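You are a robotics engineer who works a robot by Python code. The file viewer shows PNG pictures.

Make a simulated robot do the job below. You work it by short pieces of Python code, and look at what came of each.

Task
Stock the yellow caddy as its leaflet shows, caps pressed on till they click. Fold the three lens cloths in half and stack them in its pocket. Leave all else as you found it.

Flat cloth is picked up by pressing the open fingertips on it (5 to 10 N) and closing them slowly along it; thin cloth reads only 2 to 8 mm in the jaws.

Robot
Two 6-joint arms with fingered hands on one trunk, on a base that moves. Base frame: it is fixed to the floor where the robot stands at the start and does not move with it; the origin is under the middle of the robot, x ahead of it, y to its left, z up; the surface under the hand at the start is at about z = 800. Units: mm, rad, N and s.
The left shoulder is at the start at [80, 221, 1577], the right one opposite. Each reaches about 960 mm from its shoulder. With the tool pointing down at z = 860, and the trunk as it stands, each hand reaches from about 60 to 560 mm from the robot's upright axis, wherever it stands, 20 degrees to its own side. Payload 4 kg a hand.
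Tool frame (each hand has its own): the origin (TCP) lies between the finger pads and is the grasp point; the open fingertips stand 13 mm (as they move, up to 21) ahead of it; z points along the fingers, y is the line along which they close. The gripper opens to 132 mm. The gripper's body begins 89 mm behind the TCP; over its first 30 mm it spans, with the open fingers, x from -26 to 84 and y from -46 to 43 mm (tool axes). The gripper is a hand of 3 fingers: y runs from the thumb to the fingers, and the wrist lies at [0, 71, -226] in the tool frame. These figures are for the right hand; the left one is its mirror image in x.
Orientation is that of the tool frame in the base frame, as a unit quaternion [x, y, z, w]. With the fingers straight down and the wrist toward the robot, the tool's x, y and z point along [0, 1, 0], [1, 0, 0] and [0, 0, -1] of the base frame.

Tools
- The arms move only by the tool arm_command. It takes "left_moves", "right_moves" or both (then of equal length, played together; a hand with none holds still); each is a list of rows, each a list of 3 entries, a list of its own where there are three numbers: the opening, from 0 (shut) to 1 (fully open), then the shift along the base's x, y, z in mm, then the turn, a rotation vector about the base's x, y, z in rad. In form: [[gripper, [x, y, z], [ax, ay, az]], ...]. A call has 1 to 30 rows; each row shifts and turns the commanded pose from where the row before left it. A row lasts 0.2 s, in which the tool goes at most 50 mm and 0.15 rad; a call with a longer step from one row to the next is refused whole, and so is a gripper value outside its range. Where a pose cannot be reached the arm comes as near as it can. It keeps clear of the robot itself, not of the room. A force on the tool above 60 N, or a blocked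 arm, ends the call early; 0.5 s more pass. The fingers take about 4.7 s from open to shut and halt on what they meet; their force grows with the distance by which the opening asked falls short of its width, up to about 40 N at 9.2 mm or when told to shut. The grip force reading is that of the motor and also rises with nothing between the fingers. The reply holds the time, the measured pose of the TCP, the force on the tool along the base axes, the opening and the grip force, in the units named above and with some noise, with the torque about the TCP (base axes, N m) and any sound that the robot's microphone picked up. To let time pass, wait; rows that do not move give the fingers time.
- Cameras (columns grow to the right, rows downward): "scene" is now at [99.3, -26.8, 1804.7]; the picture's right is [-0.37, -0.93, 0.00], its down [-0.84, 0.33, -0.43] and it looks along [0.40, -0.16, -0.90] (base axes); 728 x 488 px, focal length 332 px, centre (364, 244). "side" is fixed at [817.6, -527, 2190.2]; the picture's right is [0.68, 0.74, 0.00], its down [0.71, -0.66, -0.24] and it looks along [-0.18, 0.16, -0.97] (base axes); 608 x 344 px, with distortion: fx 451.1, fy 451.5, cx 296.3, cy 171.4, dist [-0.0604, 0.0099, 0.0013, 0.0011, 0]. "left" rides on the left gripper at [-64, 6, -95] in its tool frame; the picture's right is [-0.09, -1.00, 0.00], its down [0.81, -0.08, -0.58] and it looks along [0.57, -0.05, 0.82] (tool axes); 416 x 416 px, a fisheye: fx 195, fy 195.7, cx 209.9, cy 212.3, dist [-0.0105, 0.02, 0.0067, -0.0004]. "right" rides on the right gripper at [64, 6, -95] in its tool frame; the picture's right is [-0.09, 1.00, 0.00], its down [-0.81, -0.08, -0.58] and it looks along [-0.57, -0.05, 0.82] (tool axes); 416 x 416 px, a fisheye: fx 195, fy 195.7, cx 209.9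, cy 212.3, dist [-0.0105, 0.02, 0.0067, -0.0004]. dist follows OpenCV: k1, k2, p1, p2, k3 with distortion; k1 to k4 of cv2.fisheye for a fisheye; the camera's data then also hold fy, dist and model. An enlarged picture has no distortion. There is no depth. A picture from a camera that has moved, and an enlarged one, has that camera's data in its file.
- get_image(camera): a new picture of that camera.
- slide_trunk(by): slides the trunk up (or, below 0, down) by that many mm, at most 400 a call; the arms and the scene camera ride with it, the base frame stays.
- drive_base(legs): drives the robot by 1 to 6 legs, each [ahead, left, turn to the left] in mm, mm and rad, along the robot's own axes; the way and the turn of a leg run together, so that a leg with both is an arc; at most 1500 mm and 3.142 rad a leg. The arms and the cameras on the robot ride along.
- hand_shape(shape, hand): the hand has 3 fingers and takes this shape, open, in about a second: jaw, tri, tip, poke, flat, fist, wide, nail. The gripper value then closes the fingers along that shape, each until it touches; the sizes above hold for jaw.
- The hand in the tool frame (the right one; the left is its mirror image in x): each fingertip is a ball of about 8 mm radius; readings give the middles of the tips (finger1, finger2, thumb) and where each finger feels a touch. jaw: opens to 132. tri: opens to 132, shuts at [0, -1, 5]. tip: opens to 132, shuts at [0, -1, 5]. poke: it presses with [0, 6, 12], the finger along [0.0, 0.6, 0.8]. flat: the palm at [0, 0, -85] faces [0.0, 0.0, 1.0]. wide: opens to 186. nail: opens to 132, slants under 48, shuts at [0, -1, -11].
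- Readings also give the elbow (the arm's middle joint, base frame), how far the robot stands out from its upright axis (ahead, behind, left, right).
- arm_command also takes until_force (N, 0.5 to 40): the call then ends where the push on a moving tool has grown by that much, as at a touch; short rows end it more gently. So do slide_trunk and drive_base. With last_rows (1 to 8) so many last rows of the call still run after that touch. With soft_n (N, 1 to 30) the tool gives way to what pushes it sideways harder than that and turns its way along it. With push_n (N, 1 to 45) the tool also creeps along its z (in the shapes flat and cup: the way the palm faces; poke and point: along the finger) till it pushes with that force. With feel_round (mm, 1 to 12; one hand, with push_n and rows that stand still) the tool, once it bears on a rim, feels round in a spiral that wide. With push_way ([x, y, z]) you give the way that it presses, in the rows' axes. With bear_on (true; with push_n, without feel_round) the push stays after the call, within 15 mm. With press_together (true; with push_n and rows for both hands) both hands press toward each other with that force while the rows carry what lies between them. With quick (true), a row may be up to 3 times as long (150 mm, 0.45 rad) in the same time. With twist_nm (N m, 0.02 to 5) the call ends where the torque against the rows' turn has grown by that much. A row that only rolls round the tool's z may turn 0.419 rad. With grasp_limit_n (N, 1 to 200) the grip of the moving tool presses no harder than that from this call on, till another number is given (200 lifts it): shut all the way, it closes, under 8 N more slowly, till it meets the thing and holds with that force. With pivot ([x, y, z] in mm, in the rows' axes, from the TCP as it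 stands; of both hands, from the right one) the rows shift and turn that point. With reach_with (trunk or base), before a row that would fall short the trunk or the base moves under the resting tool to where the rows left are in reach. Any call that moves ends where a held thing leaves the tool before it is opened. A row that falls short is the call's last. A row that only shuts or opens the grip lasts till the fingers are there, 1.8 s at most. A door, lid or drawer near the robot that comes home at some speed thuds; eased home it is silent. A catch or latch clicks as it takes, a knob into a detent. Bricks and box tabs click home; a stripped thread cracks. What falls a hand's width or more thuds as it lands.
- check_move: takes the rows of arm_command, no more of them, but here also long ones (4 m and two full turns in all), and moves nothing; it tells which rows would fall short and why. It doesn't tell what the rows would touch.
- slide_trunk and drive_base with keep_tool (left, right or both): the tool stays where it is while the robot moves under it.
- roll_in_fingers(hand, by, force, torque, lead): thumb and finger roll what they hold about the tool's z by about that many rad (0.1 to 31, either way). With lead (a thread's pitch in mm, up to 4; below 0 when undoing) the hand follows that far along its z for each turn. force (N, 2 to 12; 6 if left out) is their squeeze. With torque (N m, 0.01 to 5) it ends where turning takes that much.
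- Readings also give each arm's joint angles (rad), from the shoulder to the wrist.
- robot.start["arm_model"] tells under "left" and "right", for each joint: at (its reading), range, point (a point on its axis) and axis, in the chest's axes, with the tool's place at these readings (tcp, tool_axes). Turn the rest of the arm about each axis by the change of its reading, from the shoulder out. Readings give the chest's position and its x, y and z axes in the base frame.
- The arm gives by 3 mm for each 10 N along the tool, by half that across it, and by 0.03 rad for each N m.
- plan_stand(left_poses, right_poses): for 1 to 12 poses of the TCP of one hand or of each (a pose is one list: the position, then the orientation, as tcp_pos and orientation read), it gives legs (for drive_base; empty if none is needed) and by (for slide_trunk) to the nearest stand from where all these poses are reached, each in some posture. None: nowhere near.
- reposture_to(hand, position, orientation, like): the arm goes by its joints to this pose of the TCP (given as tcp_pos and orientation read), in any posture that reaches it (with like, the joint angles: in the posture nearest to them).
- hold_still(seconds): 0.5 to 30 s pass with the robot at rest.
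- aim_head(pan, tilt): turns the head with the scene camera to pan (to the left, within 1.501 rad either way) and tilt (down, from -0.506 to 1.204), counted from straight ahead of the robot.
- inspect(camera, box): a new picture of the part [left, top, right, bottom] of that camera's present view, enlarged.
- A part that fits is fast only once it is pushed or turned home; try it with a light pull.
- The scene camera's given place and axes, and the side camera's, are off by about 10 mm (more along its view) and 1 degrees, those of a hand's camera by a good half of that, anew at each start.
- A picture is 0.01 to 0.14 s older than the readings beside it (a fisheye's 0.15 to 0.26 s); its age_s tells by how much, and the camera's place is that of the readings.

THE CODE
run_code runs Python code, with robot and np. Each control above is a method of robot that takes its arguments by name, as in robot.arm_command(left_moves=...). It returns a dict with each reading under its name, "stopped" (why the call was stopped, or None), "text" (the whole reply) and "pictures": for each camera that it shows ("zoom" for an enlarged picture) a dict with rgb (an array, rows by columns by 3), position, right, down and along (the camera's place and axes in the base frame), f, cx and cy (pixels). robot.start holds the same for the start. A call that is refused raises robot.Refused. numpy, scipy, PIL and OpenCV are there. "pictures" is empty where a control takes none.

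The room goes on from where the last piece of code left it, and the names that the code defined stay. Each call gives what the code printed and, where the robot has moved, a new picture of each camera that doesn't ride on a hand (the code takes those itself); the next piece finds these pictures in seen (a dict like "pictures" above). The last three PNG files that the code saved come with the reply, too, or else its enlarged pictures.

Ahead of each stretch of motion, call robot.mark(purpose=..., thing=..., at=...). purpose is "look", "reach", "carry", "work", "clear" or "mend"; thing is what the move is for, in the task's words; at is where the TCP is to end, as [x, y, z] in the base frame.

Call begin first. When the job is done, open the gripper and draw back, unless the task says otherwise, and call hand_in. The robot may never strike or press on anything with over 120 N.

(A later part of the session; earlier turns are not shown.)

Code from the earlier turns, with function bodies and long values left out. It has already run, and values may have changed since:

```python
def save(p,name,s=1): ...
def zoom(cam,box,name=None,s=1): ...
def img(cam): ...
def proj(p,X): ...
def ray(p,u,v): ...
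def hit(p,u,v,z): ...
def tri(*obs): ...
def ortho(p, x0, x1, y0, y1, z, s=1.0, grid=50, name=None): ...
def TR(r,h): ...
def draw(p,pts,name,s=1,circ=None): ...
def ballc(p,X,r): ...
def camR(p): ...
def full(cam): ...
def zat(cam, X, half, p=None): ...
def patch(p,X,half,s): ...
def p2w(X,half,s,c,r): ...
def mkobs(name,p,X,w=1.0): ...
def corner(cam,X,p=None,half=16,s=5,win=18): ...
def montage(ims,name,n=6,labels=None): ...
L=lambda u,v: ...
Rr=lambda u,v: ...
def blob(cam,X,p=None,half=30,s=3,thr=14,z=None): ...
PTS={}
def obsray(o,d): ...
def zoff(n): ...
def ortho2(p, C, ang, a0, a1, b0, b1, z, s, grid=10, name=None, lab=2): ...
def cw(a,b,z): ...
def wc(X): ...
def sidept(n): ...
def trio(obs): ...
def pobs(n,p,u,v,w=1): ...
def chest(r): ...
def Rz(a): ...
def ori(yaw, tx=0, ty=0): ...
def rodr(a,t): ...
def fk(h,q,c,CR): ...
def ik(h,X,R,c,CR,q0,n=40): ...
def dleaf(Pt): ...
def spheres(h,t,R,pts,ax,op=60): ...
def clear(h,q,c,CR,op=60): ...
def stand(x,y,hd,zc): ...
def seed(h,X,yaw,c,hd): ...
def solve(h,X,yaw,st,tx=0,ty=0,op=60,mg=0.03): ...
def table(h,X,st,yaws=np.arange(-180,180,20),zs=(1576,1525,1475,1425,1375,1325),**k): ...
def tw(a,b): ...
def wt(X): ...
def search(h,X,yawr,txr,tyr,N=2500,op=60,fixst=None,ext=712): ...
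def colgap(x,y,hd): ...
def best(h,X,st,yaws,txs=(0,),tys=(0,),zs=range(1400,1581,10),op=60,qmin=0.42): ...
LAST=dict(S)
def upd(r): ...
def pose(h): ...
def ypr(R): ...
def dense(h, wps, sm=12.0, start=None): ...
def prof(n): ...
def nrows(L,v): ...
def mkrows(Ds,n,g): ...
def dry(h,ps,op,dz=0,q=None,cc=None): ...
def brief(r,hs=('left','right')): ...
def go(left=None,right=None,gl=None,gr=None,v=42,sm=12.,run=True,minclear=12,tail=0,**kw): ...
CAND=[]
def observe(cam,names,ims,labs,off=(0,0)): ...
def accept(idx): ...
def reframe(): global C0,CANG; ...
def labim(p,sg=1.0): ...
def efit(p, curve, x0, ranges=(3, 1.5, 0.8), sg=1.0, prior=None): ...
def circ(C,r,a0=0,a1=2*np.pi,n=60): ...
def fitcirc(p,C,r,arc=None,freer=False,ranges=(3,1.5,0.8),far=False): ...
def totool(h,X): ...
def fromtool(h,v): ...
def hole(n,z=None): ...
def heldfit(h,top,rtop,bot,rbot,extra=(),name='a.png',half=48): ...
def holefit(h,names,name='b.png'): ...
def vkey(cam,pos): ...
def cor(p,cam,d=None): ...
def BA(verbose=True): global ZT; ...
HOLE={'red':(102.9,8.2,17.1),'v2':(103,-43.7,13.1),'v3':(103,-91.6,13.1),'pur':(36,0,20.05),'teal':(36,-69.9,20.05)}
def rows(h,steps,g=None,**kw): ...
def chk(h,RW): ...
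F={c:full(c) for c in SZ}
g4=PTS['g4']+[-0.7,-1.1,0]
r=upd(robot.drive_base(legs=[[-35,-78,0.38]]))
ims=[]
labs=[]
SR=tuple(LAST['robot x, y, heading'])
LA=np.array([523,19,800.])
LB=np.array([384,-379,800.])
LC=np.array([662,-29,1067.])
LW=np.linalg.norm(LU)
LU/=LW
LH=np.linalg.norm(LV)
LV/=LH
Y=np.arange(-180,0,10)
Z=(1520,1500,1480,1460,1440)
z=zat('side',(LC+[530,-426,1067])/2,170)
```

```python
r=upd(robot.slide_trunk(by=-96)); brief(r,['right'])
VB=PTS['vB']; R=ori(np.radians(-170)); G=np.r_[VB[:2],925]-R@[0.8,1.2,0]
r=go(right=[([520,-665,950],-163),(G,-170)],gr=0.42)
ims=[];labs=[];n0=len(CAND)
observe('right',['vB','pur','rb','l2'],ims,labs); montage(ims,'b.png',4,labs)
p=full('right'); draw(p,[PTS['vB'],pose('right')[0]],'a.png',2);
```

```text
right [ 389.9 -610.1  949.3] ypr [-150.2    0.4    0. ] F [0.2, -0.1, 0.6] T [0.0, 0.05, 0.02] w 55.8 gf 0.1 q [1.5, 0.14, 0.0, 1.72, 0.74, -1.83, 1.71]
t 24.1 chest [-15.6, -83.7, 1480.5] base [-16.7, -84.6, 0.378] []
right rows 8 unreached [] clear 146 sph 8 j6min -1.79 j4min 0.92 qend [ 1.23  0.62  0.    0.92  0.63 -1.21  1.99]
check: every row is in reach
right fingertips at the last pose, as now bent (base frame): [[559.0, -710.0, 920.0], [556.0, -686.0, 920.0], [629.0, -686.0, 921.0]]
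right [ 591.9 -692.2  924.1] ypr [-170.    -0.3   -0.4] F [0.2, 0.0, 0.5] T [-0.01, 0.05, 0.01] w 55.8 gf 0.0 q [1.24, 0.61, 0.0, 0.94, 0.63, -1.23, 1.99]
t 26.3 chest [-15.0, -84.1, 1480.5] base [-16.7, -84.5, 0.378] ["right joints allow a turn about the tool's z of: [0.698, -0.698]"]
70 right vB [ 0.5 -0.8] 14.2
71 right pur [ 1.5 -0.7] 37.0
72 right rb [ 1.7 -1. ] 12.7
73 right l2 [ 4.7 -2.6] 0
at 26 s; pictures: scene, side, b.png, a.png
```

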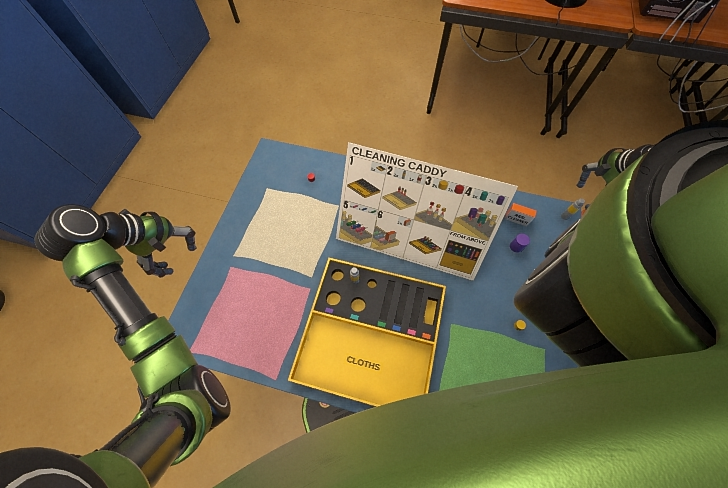

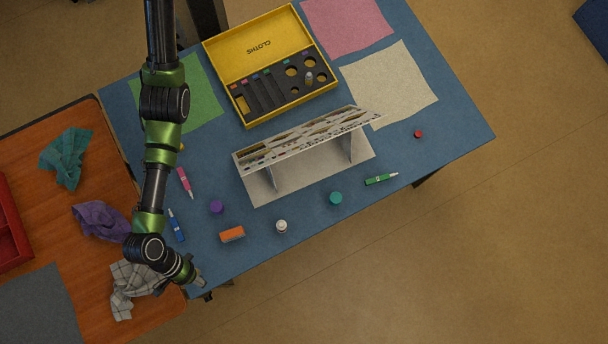

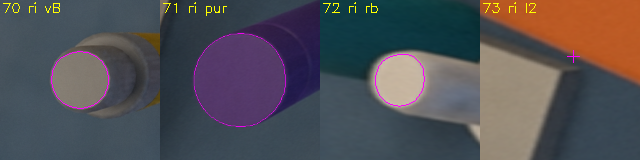

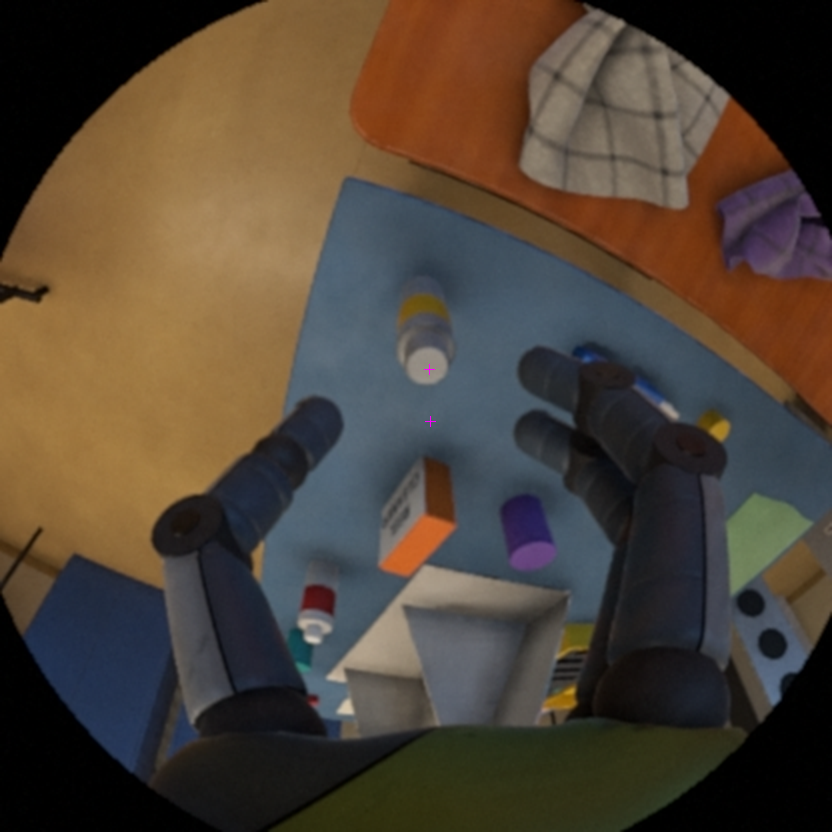

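```python
def grip(h,lim,g=0,**kw):
    r=rows(h,[(0,0,0)],g=g,grasp_limit_n=lim,**kw); print(r[h+'_fingertips']); return r
R=ori(np.radians(-170)); G=np.array([591.6,-694.6,868])-R@[0,1.2,0]
r=go(right=[(G,-170)],gr=0.30,v=22)
grip('right',10)
tp,bt=heldfit('right',[0,1.2,-25],7.3,[0,1.2,66.4],11.9)
H=hole('v3'); t,_=pose('right'); G=np.r_[H[:2],912]
W=[([t[0]-3,t[1]+2,930],-170),([430,-600,945],-150),([330,-450,935],-130),([325,-290,930],-112),([358,-150,930],-80),([G[0]-2,G[1]-12,926],-60),(G,-60)]
_=go(right=W,run=False)
```

```text
right rows 4 unreached [] clear 144 sph 8 j6min -1.18 j4min 0.62 qend [ 1.23  0.7   0.    0.62  0.7  -1.03  1.83]
right [ 594.  -693.7  867.6] ypr [-1.7e+02  1.0e-01  3.0e-01] F [0.6, 0.2, -0.2] T [-0.04, 0.09, 0.01] w 38.4 gf 0.0 q [1.24, 0.68, 0.0, 0.66, 0.69, -1.04, 1.84]
t 28.3 chest [-14.9, -84.2, 1480.5] base [-16.7, -84.5, 0.378] ["right joints allow a turn about the tool's z of: [0.698, -0.175]"]
right [ 593.6 -693.9  868.4] ypr [-1.7e+02  1.0e-01  3.0e-01] F [0.8, -0.1, 0.1] T [0.01, 0.13, 0.01] w 14.9 gf 9.7 q [1.24, 0.67, 0.0, 0.67, 0.69, -1.05, 1.84]
t 30.8 chest [-14.9, -84.2, 1480.5] base [-16.7, -84.5, 0.378] ['left_mean force: [0.18, 0.21, 0.01]', 'right_mean force: [0.69, 0.06, 0.1]', 'right_touch: [[8.3, 12.1, 5.0], [-7.1, 10.3, 4.9], [0.5, -9.0, 4.2]]', "right joints allow a turn about the tool's z of: [0.698, -0.349]"]
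[[11.6, 17.4, 4.9], [-11.0, 14.9, 4.9], [0.0, -15.7, 4.1]]
top [ 589.7 -693.3  893.4] [ -1.1   3.7 -25. ] 0.09 bot [ 592.8 -694.   802. ] [-0.4  0.9 66.4] 0.06
right rows 24 unreached [] clear 88 sph 13 j6min -1.97 j4min 0.71 qend [-0.02 -0.24  0.    2.01  0.71 -1.8   1.61]
check: right hand would fall short: row 15, 16, 17, 18, 19, 20, 21, 22, 23, 24 (row 15: the arm would meet the robot's body; short by 10.0 mm and 0.017 rad; another posture of the arm reaches the last pose; with reach_with the robot looks for a place from which the rows are in reach)
right fingertips at the last pose, as now bent (base frame): [[388.0, -95.0, 907.0], [367.0, -106.0, 907.0], [361.0, -73.0
at 31 s; pictures: scene, side, a.png
```

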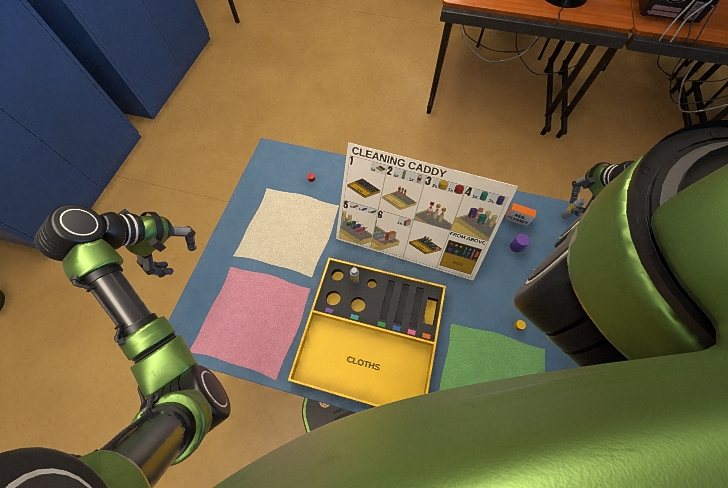

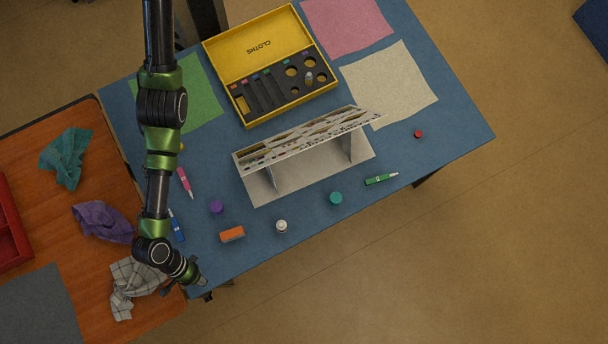

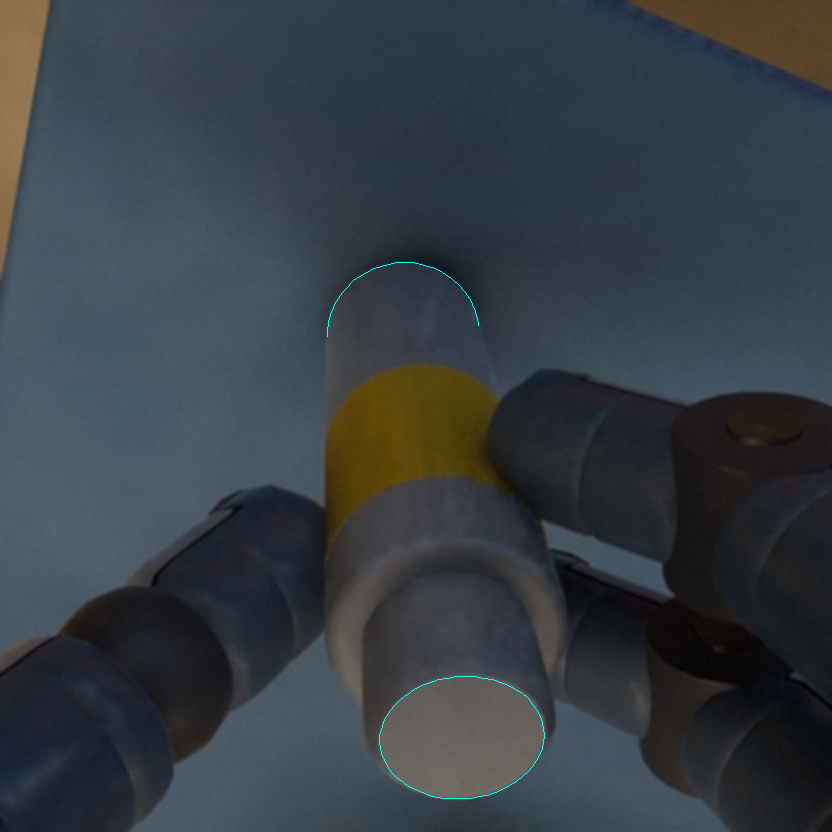

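```python
W=[([t[0]-3,t[1]+2,930],-170),([430,-600,942],-150),([360,-440,930],-128),([378,-300,925],-105),([390,-160,925],-75),([G[0]+4,G[1]-12,924],-60),(G,-60)]
_=go(right=W,run=False)
```

```text
right rows 23 unreached [] clear 48 sph 13 j6min -1.93 j4min 0.71 qend [-0.02 -0.24  0.    2.01  0.71 -1.8   1.61]
check: every row is in reach
right fingertips at the last pose, as now bent (base frame): [[388.0, -95.0, 907.0], [366.0, -105.0, 907.0], [361.0, -72.0, 908.0]]
at 31 s; pictures: scene, side
```

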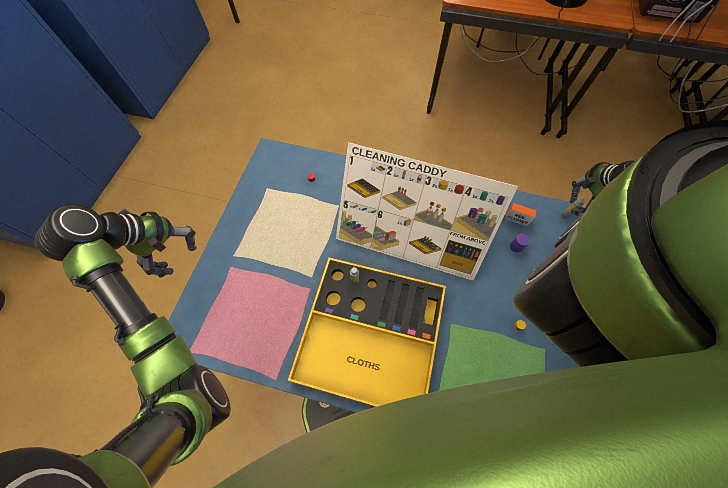

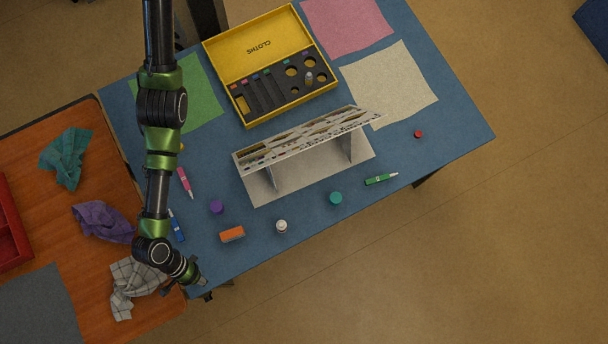

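```python
robot.mark(purpose='carry',thing='yellow bottle (far)',at=[G[0],G[1],875])
r=go(right=W,v=38)
def align(h,n,top,rtop,bot,rbot,arc=100,off=(0,0)):
    p=full(h); z=zat(h,hole(n),HOLE[n][2]*2,p); a=fitcirc(z,hole(n)+np.r_[off,0],HOLE[n][2],arc=arc,ranges=(4,2,1,.6))
    tp,bt=heldfit(h,top,rtop,bot,rbot,[a[2]]); print('hole off model',(a[0]-hole(n)).round(1),a[3],'shift',(a[0]-bt).round(1),'tilt',(tp-bt).round(1)); return a[0]-bt
d=align('right','v3',[-1.1,3.7,-25],7.3,[-0.4,0.9,66.4],11.9)
```

```text
right rows 25 unreached [] clear 47 sph 13 j6min -1.93 j4min 0.7 qend [-0.02 -0.24  0.    2.01  0.71 -1.8   1.61]
check: every row is in reach
right fingertips at the last pose, as now bent (base frame): [[388.0, -95.0, 907.0], [366.0, -105.0, 907.0], [361.0, -72.0, 908.0]]
right [368.6 -85.  913.1] ypr [-59.9   0.1   0. ] F [0.4, -0.4, 0.2] T [0.05, 0.04, 0.01] w 15.5 gf 10.4 q [-0.02, -0.25, 0.0, 2.02, 0.72, -1.8, 1.61]
t 36.5 chest [-16.1, -82.1, 1480.5] base [-16.7, -84.5, 0.378] ['right_touch: [[8.5, 12.2, 4.6], [-6.9, 10.7, 5.3], [-0.4, -10.4, 4.0]]', "right joints allow a turn about the tool's z of: [1.222, -0.349]"]
top [369.2 -86.1 938.1] [  0.    1.2 -25. ] 0.14 bot [369.4 -86.  846.7] [ 0.1  1.4 66.4] 0.06
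hole off model [1.8 0.6 0. ] 0.04 shift [  1.8   0.8 -14.1] tilt [-0.2 -0.  91.4]
at 36 s; pictures: scene, side, a.png
```

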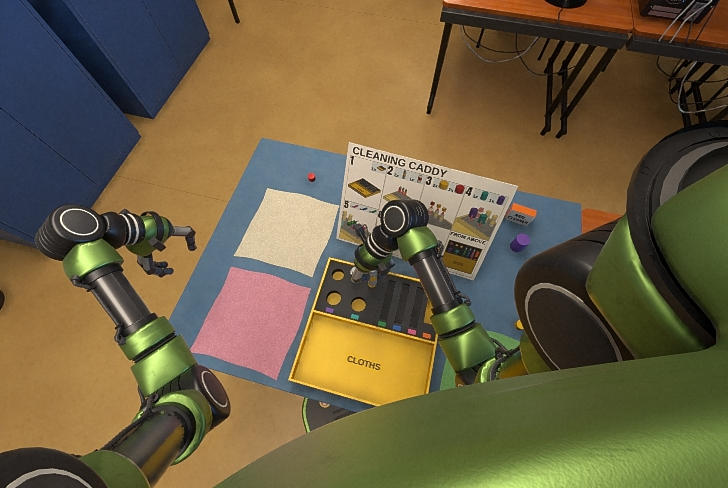

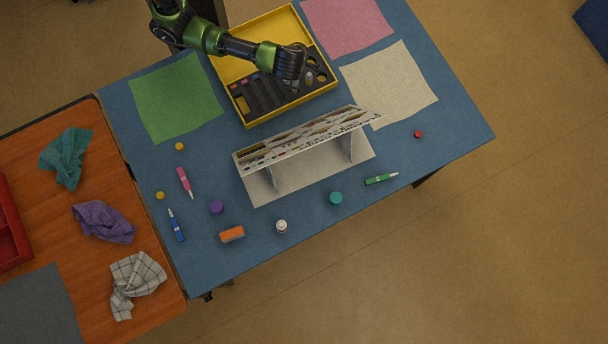

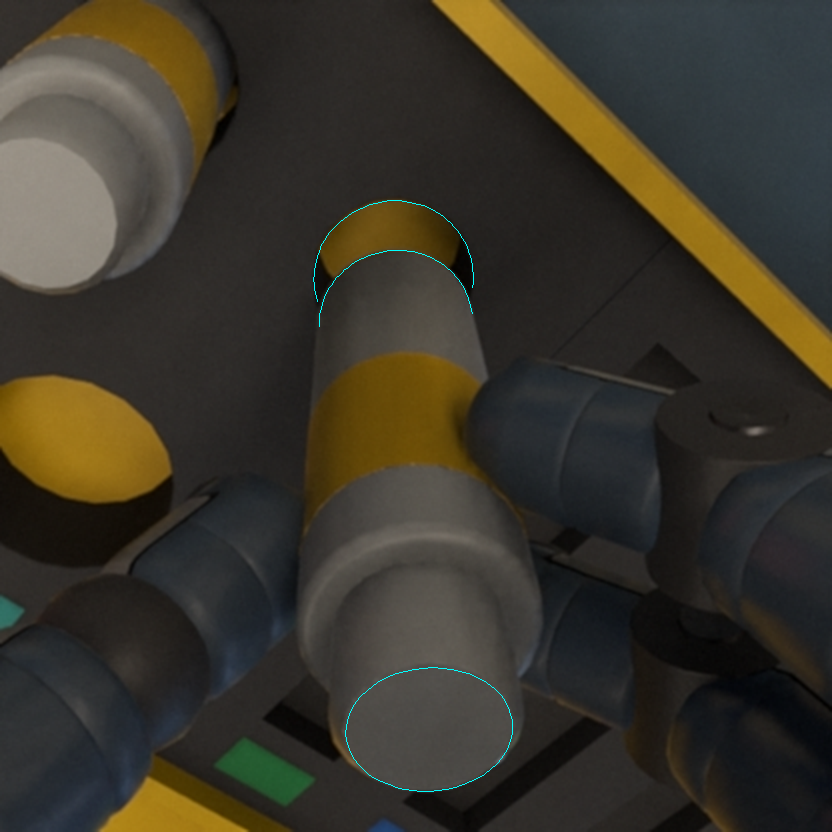

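```python
r=rows('right',[(1,0.5,-3),(0.5,0.3,-5)]+[(0,0,-5)]*5+[(0,0,-2.5)]*4,until_force=4)
if r['right_tcp_pos'][2]<879:
    robot.mark(purpose='clear',thing='yellow bottle (far)',at=[370,-85,930])
    r=rows('right',[(0,0,0)],g=0.27)
t,_=pose('right'); RB=PTS['rb']; R=ori(np.radians(-75)); G=np.r_[RB[:2],915]-R@[0,1.2,0]
W=[([t[0],t[1],925],-60),([388,-160,930],-76),([378,-300,925],-105),([375,-440,925],-118),([450,-535,930],-110),([590,-520,935],-90),([G[0]-8,G[1]-25,930],-77),(G,-75)]
_=go(right=W,gr=0.45,run=False)
```

```text
STOPPED: stopped in row 11 (right hand): the force on the tool changed by as much as was asked; the commanded pose now lies on the row's line, as far along as the tool got
right [370.3 -84.3 874.6] ypr [-60.    0.3   0.1] F [0.4, 0.1, 1.7] T [-0.06, 0.07, 0.02] w 15.5 gf 10.2 q [-0.02, -0.25, 0.0, 1.91, 0.7, -1.72, 1.53]
t 39.4 chest [-15.7, -82.0, 1480.4] base [-16.7, -84.5, 0.378] ['right_touch: [[7.9, 12.7, 4.7], [-7.4, 10.9, 4.9], [0.2, -9.7, 4.2]]', "right joints allow a turn about the tool's z of: [1.222, -0.349]", "stopped in row 11 (right hand): the force on the tool changed by as much as was asked; the commanded pose now lies on the row's line, as far along as the tool got"]
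right [370.5 -85.  873.7] ypr [-60.    0.3   0.1] F [0.2, 0.5, 0.6] T [-0.08, 0.02, 0.01] w 35.0 gf 0.0 q [-0.02, -0.25, 0.0, 1.9, 0.7, -1.72, 1.52]
t 41.2 chest [-16.1, -82.1, 1480.5] base [-16.7, -84.5, 0.378] ['left_mean force: [0.22, 0.07, -0.07]', 'right_mean force: [0.22, 0.11, 1.69]', "right joints allow a turn about the tool's z of: [1.222, -0.349]"]
right rows 23 unreached [11, 12, 13, 14, 15, 16, 17] clear 33 sph 18 j6min -2.01 j4min 0.86 qend [ 0.77  0.64  0.    0.86  0.57 -1.91  1.  ]
check: right hand would fall short: row 13, 14, 15 (row 13: joint 5 at its end (1 is at the shoulder); short by 38.0 mm and 0.052 rad; another posture of the arm reaches the last pose; with reach_with the robot looks for a place from which the rows are in reach)
right fingertips at the last pose, as now bent (base frame): [[683.0, -438.0, 910.0], [660.0, -445.0, 910.0], [658.0, -391.0, 911.0]]
at 41 s; pictures: scene, side
```

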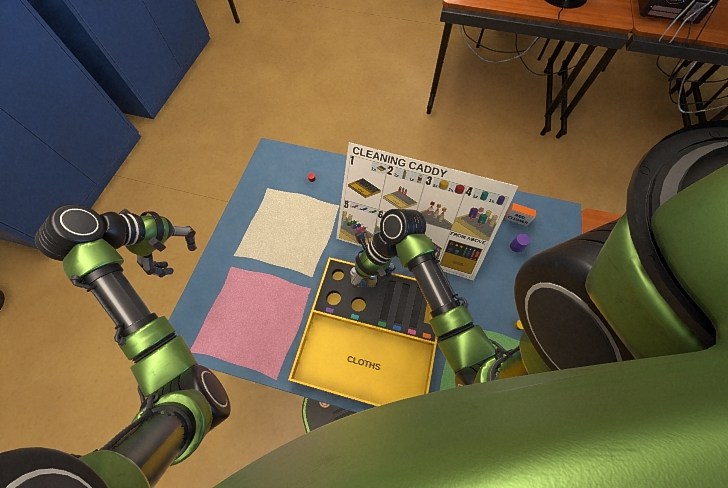

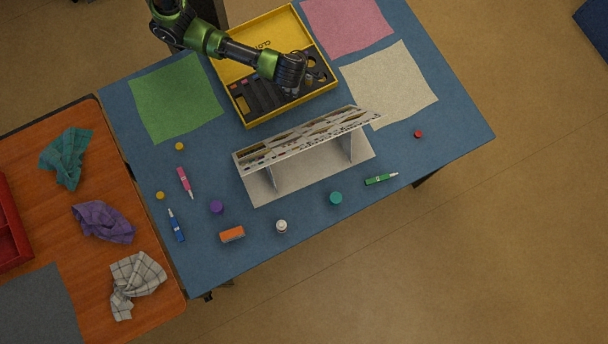

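```python
W=[([t[0],t[1],928],-60),([388,-160,930],-76),([378,-300,925],-106),([372,-440,920],-132),([450,-540,920],-128),([590,-525,925],-100),([G[0]-8,G[1]-25,925],-79),(G,-75)]
_=go(right=W,gr=0.45,run=False)
q=dry('right',mkrows(dense('right',W),20,0)[1],60)
c,CRr=chest(LAST); q0=[0.77,0.64,0,0.86,0.57,-1.91,1.]
for zz in (915,900,880,870,860,855):
    q,ok=ik('right',np.r_[G[:2],zz],R,c,CRr,q0); print(zz,ok,q.round(2),clear('right',q,c,CRr))
```

```text
right rows 24 unreached [] clear 31 sph 18 j6min -1.93 j4min 0.86 qend [ 0.77  0.64  0.    0.86  0.57 -1.91  1.  ]
check: every row is in reach
right fingertips at the last pose, as now bent (base frame): [[683.0, -438.0, 910.0], [660.0, -445.0, 910.0], [658.0, -391.0, 911.0]]
right rows 20 unreached [] clear 30 sph 18 j6min -1.93 j4min 0.86 qend [ 0.77  0.64  0.    0.86  0.57 -1.91  1.  ]
915 True [ 0.77  0.64  0.    0.86  0.57 -1.91  1.  ] (np.float64(44.04648416297414), 7)
900 True [ 0.77  0.66  0.    0.78  0.56 -1.86  0.97] (np.float64(40.50454327219717), 7)
880 True [ 0.77  0.68  0.    0.67  0.55 -1.79  0.92] (np.float64(36.932853326801535), 7)
870 True [ 0.77  0.71  0.    0.6   0.55 -1.75  0.89] (np.float64(36.11245189204959), 7)
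860 True [ 0.77  0.74  0.    0.51  0.54 -1.7   0.86] (np.float64(36.176402767356464), 5)
855 True [ 0.77  0.76  0.    0.45  0.54 -1.67  0.85] (np.float64(36.7767482149894), 5)
at 41 s; pictures: scene, side
```

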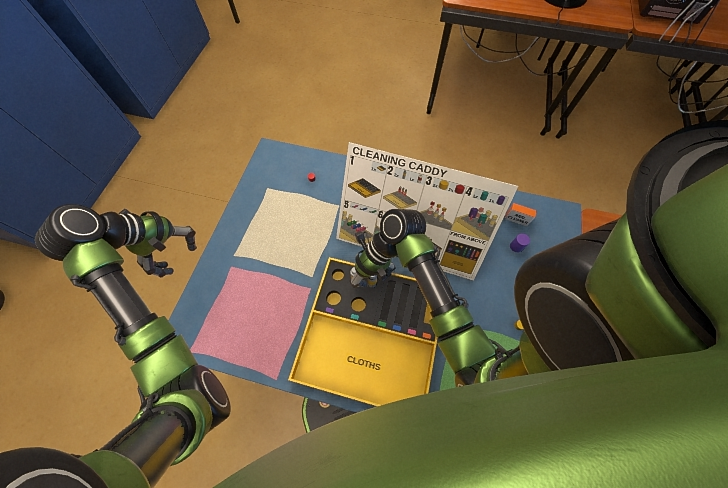

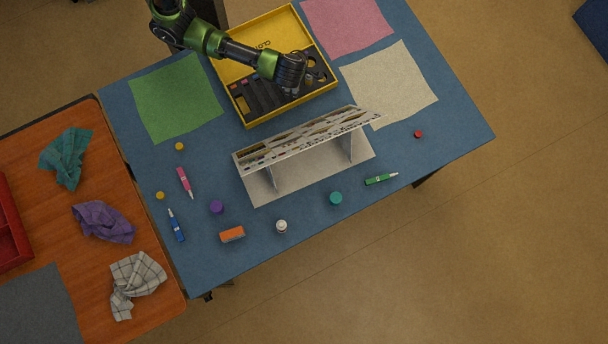

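```python
def spheres(h,t,R,pts,ax,op=60):
    W=pts[5]; f=(pts[4]-W); f/=np.linalg.norm(f); sg=1 if h=='right' else -1; k=min(72,42+op*0.36)
    s=[(W+ax[5]*18,44),(W-ax[5]*18,44),(W+f*55,48),(W+f*85,40),(W+f*115,33),(W+f*145,33),(W+f*175,34),(W+f*210,50),(W+f*255,60),(pts[3],75),(pts[6],40)]
    for p,r in [((0,20,-145),42),((0,0,-110),46),((64*sg,6,-100),22),((40*sg,6,-110),18),((0,k-5,-30),25),((0,-k,-30),16),((0,op/2+8,-2),20),((0,-op/2-10,-2),12),((0,45,-65),26),((0,-48,-65),16)]: s.append((t+R@np.array(p,float),r))
    return np.array([a for a,_ in s]),np.array([b for _,b in s])
W=[([t[0],t[1],928],-60),([388,-160,930],-76),([374,-300,925],-106),([360,-450,920],-134),([450,-558,920],-130),([595,-540,925],-102),([G[0]-6,G[1]-25,925],-79),(G,-75)]
robot.mark(purpose='reach',thing='red bottle',at=[665,-417,858])
r=go(right=W,gr=0.45,v=40,minclear=22)
ims=[];labs=[];n0=len(CAND)
observe('right',['rb','teal','pur','l2'],ims,labs); montage(ims,'b.png',4,labs)
p=full('right'); draw(p,[PTS['rb'],pose('right')[0]],'a.png',2);
```

```text
right rows 25 unreached [] clear 24 sph 16 j6min -1.92 j4min 0.86 qend [ 0.77  0.64  0.    0.86  0.57 -1.91  1.  ]
check: every row is in reach
right fingertips at the last pose, as now bent (base frame): [[683.0, -438.0, 910.0], [660.0, -445.0, 910.0], [658.0, -391.0, 911.0]]
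right [ 665.5 -417.7  914.2] ypr [-75.1   0.    0. ] F [0.8, -1.0, 0.7] T [0.14, 0.12, 0.02] w 59.2 gf 0.1 q [0.77, 0.62, 0.0, 0.9, 0.58, -1.93, 1.0]
t 46.8 chest [-14.4, -83.4, 1480.5] base [-16.7, -84.5, 0.378] ["right joints allow a turn about the tool's z of: [1.92, -0.175]"]
74 right rb [1.4 0.4] 14.3
75 right teal [0.5 0.4] 36.6
76 right pur [12.3  4.3] 47.6
77 right l2 [0.7 0. ] 0
at 47 s; pictures: scene, side, b.png, a.png
```

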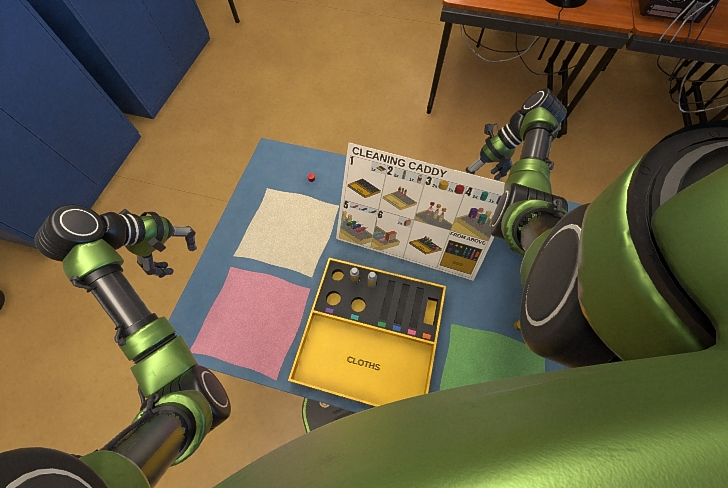

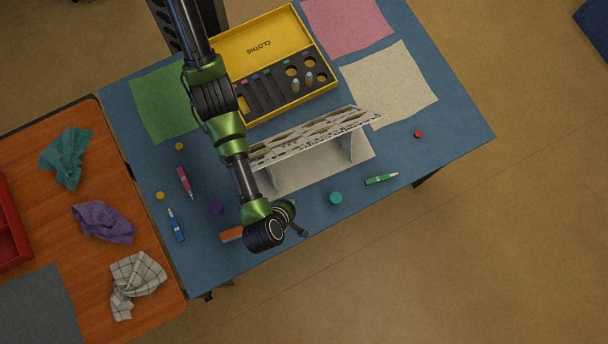

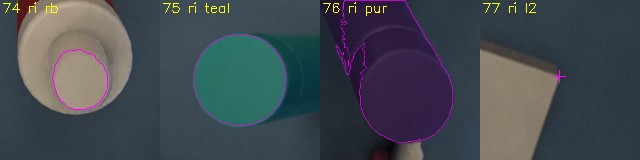

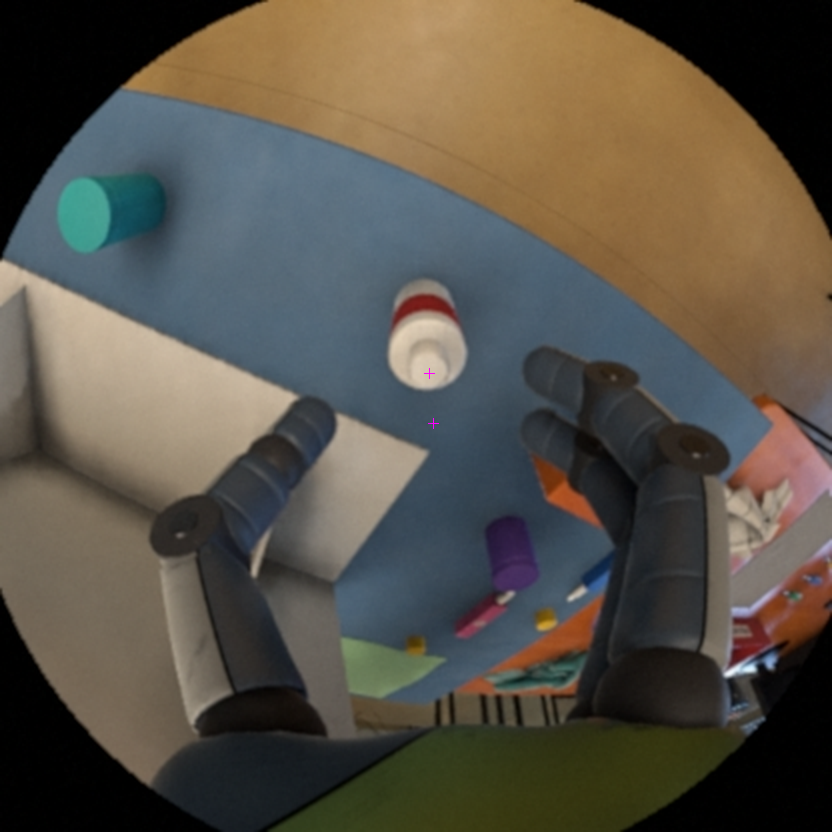

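```python
R=ori(np.radians(-75)); G=np.array([666.2,-417.2,859])-R@[0,1.0,0]
r=go(right=[(G,-75)],gr=0.36,v=22)
grip('right',10)
z=zat('right',fromtool('right',[0,0,20]),45); a=fitcirc(z,np.r_[G[:2],801.5],16,arc=85,freer=True); print(a[0],a[1],a[3])
tp,bt=heldfit('right',[0,1,-21.6],6.8,[0,1,57.5],a[1])
c,CRr=chest(LAST); Pt,rr=spheres('right',*fk('right',LAST['right_joint angles'],c,CRr),30)
ol=[np.array([LA,LB,LB+LV*LH,LC,LA])]
z=zat('side',Pt[5],130); draw(z,ol+[ballc(z,Pt[i],rr[i]) for i in range(11)],'b.png',2)
z=zat('scene',Pt[5],130); draw(z,ol+[ballc(z,Pt[i],rr[i]) for i in range(11)],'c.png',1.5);
```

```text
right rows 4 unreached [] clear 34 sph 7 j6min -1.88 j4min 0.52 qend [ 0.77  0.73  0.    0.52  0.54 -1.7   0.87]
right [ 666.1 -415.9  859.4] ypr [-75.1  -0.1  -0.1] F [-0.2, -0.5, 0.0] T [0.09, -0.03, -0.01] w 48.7 gf 0.1 q [0.77, 0.7, 0.0, 0.59, 0.54, -1.73, 0.88]
t 49.2 chest [-14.3, -83.2, 1480.5] base [-16.7, -84.5, 0.378] ["right joints allow a turn about the tool's z of: [1.92, -0.175]"]
right [ 665.8 -415.7  859. ] ypr [-75.1  -0.1  -0.1] F [0.0, -0.6, 0.2] T [0.1, 0.0, -0.01] w 26.4 gf 9.8 q [0.77, 0.7, 0.0, 0.59, 0.54, -1.73, 0.88]
t 51.2 chest [-14.3, -83.2, 1480.5] base [-16.7, -84.5, 0.378] ['left_mean force: [0.26, 0.04, -0.05]', 'right_mean force: [0.12, -0.41, 0.2]', 'right_touch: [[8.0, 13.9, 4.0], [-8.2, 15.1, 5.1], [0.4, -14.6, 3.1]]', "right joints allow a turn about the tool's z of: [1.92, -0.175]"]
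[[11.8, 20.3, 5.0], [-12.0, 19.8, 5.1], [-0.4, -21.1, 3.5]]
[ 665.3511096 -415.4210698  801.5      ] 15.769233585943823 0.06
top [ 664.6 -418.1  880.6] [ -1.8   2.  -21.6] 0.06 bot [ 665.4 -415.4  801.5] [-0.2 -0.5 57.5] 0.04
at 51 s; pictures: scene, side, a.png, b.png, c.png
```

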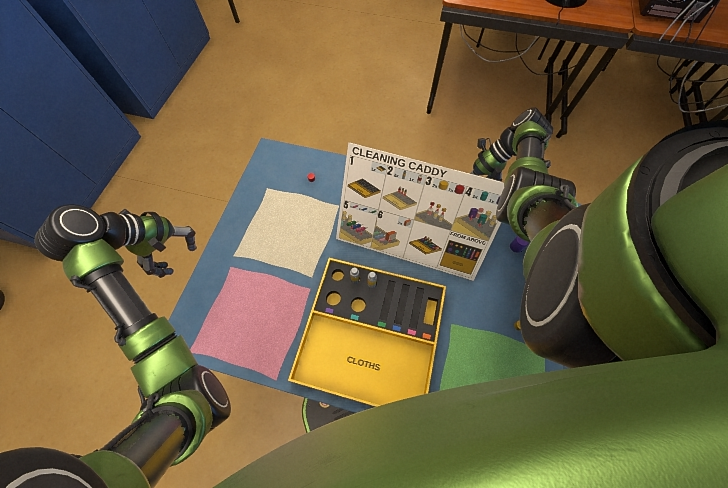

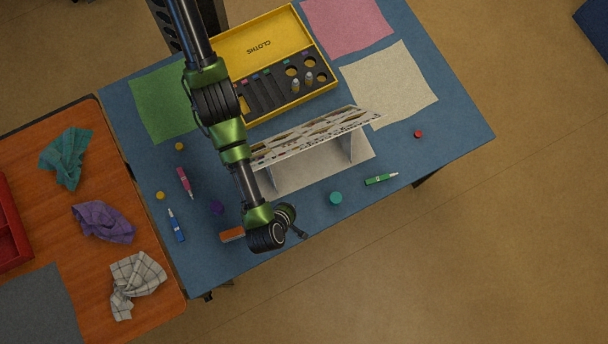

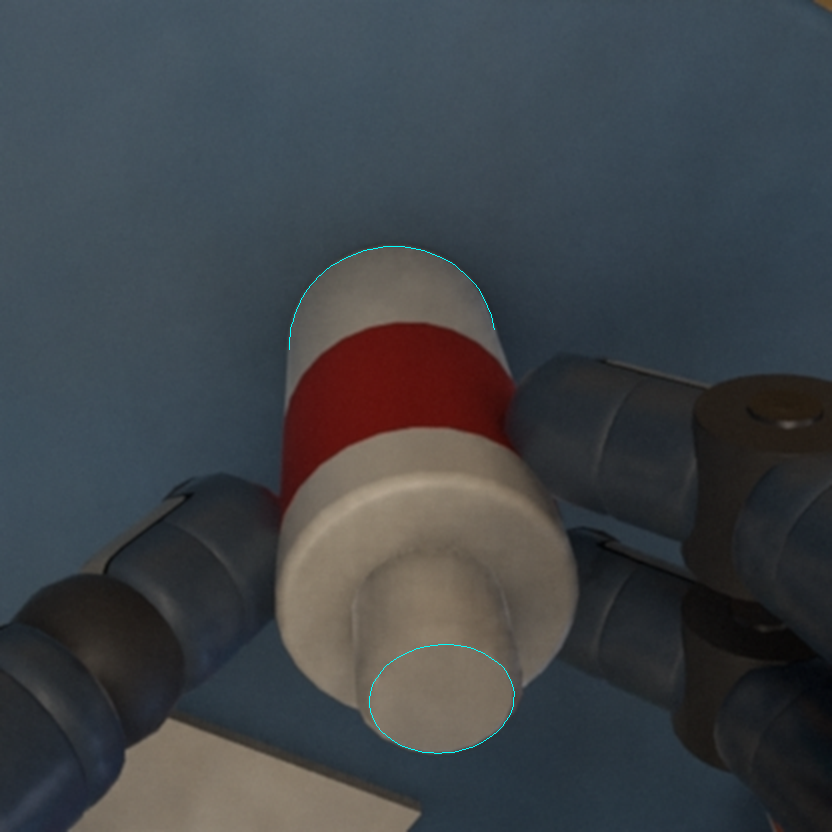

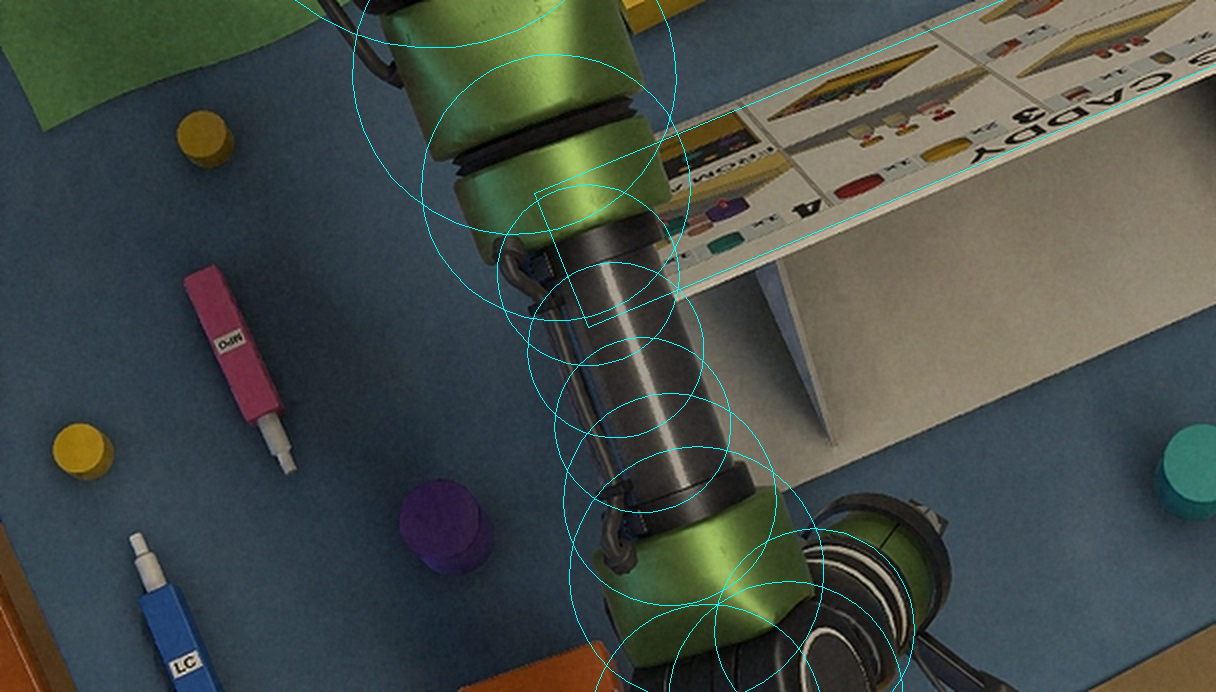

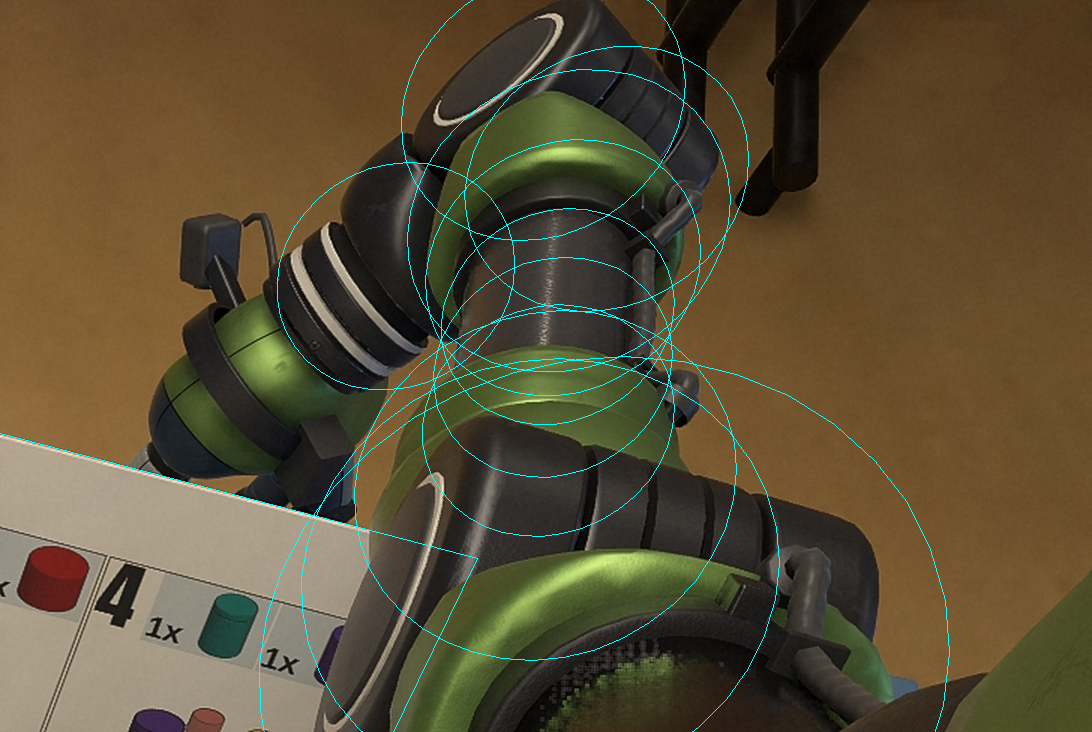

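```python
t,_=pose('right'); H=hole('red'); G=np.r_[H[:2]+[-0.5,0],902]
W=[([t[0],t[1]-4,922],-77),([600,-540,932],-106),([450,-560,932],-136),([360,-450,925],-136),([376,-300,922],-106),([402,-180,922],-76),([428,-90,922],-58),([432,-15,922],-45),([G[0]+6,G[1],916],-38),(G,-36)]
_=go(right=W,run=False,v=45)
```

```text
right rows 27 unreached [] clear 34 sph 7 j6min -1.92 j4min 0.62 qend [-0.25  0.02  0.    1.72  0.7  -1.9   1.44]
check: every row is in reach
right fingertips at the last pose, as now bent (base frame): [[418.0, 8.0, 898.0], [404.0, -11.0, 898.0], [379.0, 22.0, 899.0]]
at 51 s; pictures: scene, side
```

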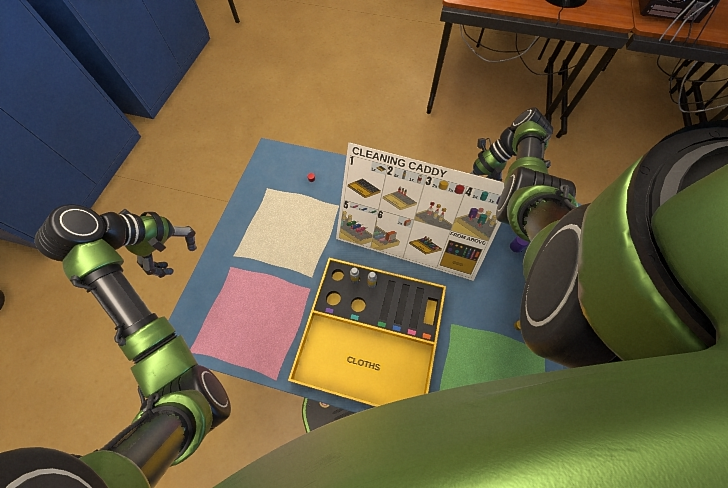

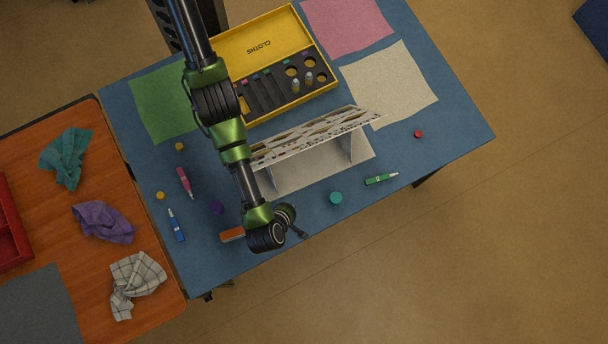

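```python
robot.mark(purpose='carry',thing='red bottle',at=[G[0],G[1],866])
r=go(right=W,v=40.5)
d=align('right','red',[-1.8,2,-21.6],6.8,[-0.2,-0.5,57.5],15.77)
```

```text
right rows 29 unreached [] clear 34 sph 7 j6min -1.92 j4min 0.61 qend [-0.25  0.02  0.    1.72  0.7  -1.9   1.44]
check: every row is in reach
right fingertips at the last pose, as now bent (base frame): [[418.0, 9.0, 897.0], [404.0, -11.0, 897.0], [379.0, 22.0, 899.0]]
right [395.2  10.9 902.3] ypr [-36.   -0.1  -0.1] F [0.5, -0.4, 0.2] T [0.05, 0.08, 0.02] w 25.1 gf 9.9 q [-0.25, 0.01, 0.0, 1.74, 0.7, -1.9, 1.44]
t 58.3 chest [-15.6, -81.7, 1480.5] base [-16.7, -84.5, 0.378] ['right_touch: [[7.4, 13.7, 5.5], [-8.3, 14.9, 4.5], [0.1, -15.3, 4.6]]', "right joints allow a turn about the tool's z of: [1.571, -0.175]"]
top [394.8  10.5 923.9] [ -0.6  -0.  -21.6] 0.09 bot [396.6  11.  844.8] [ 0.9  0.9 57.5] 0.04
hole off model [ 2.2 -0.9  0. ] 0.07 shift [  1.3  -1.5 -12.2] tilt [-1.8 -0.5 79.1]
at 58 s; pictures: scene, side, a.png
```

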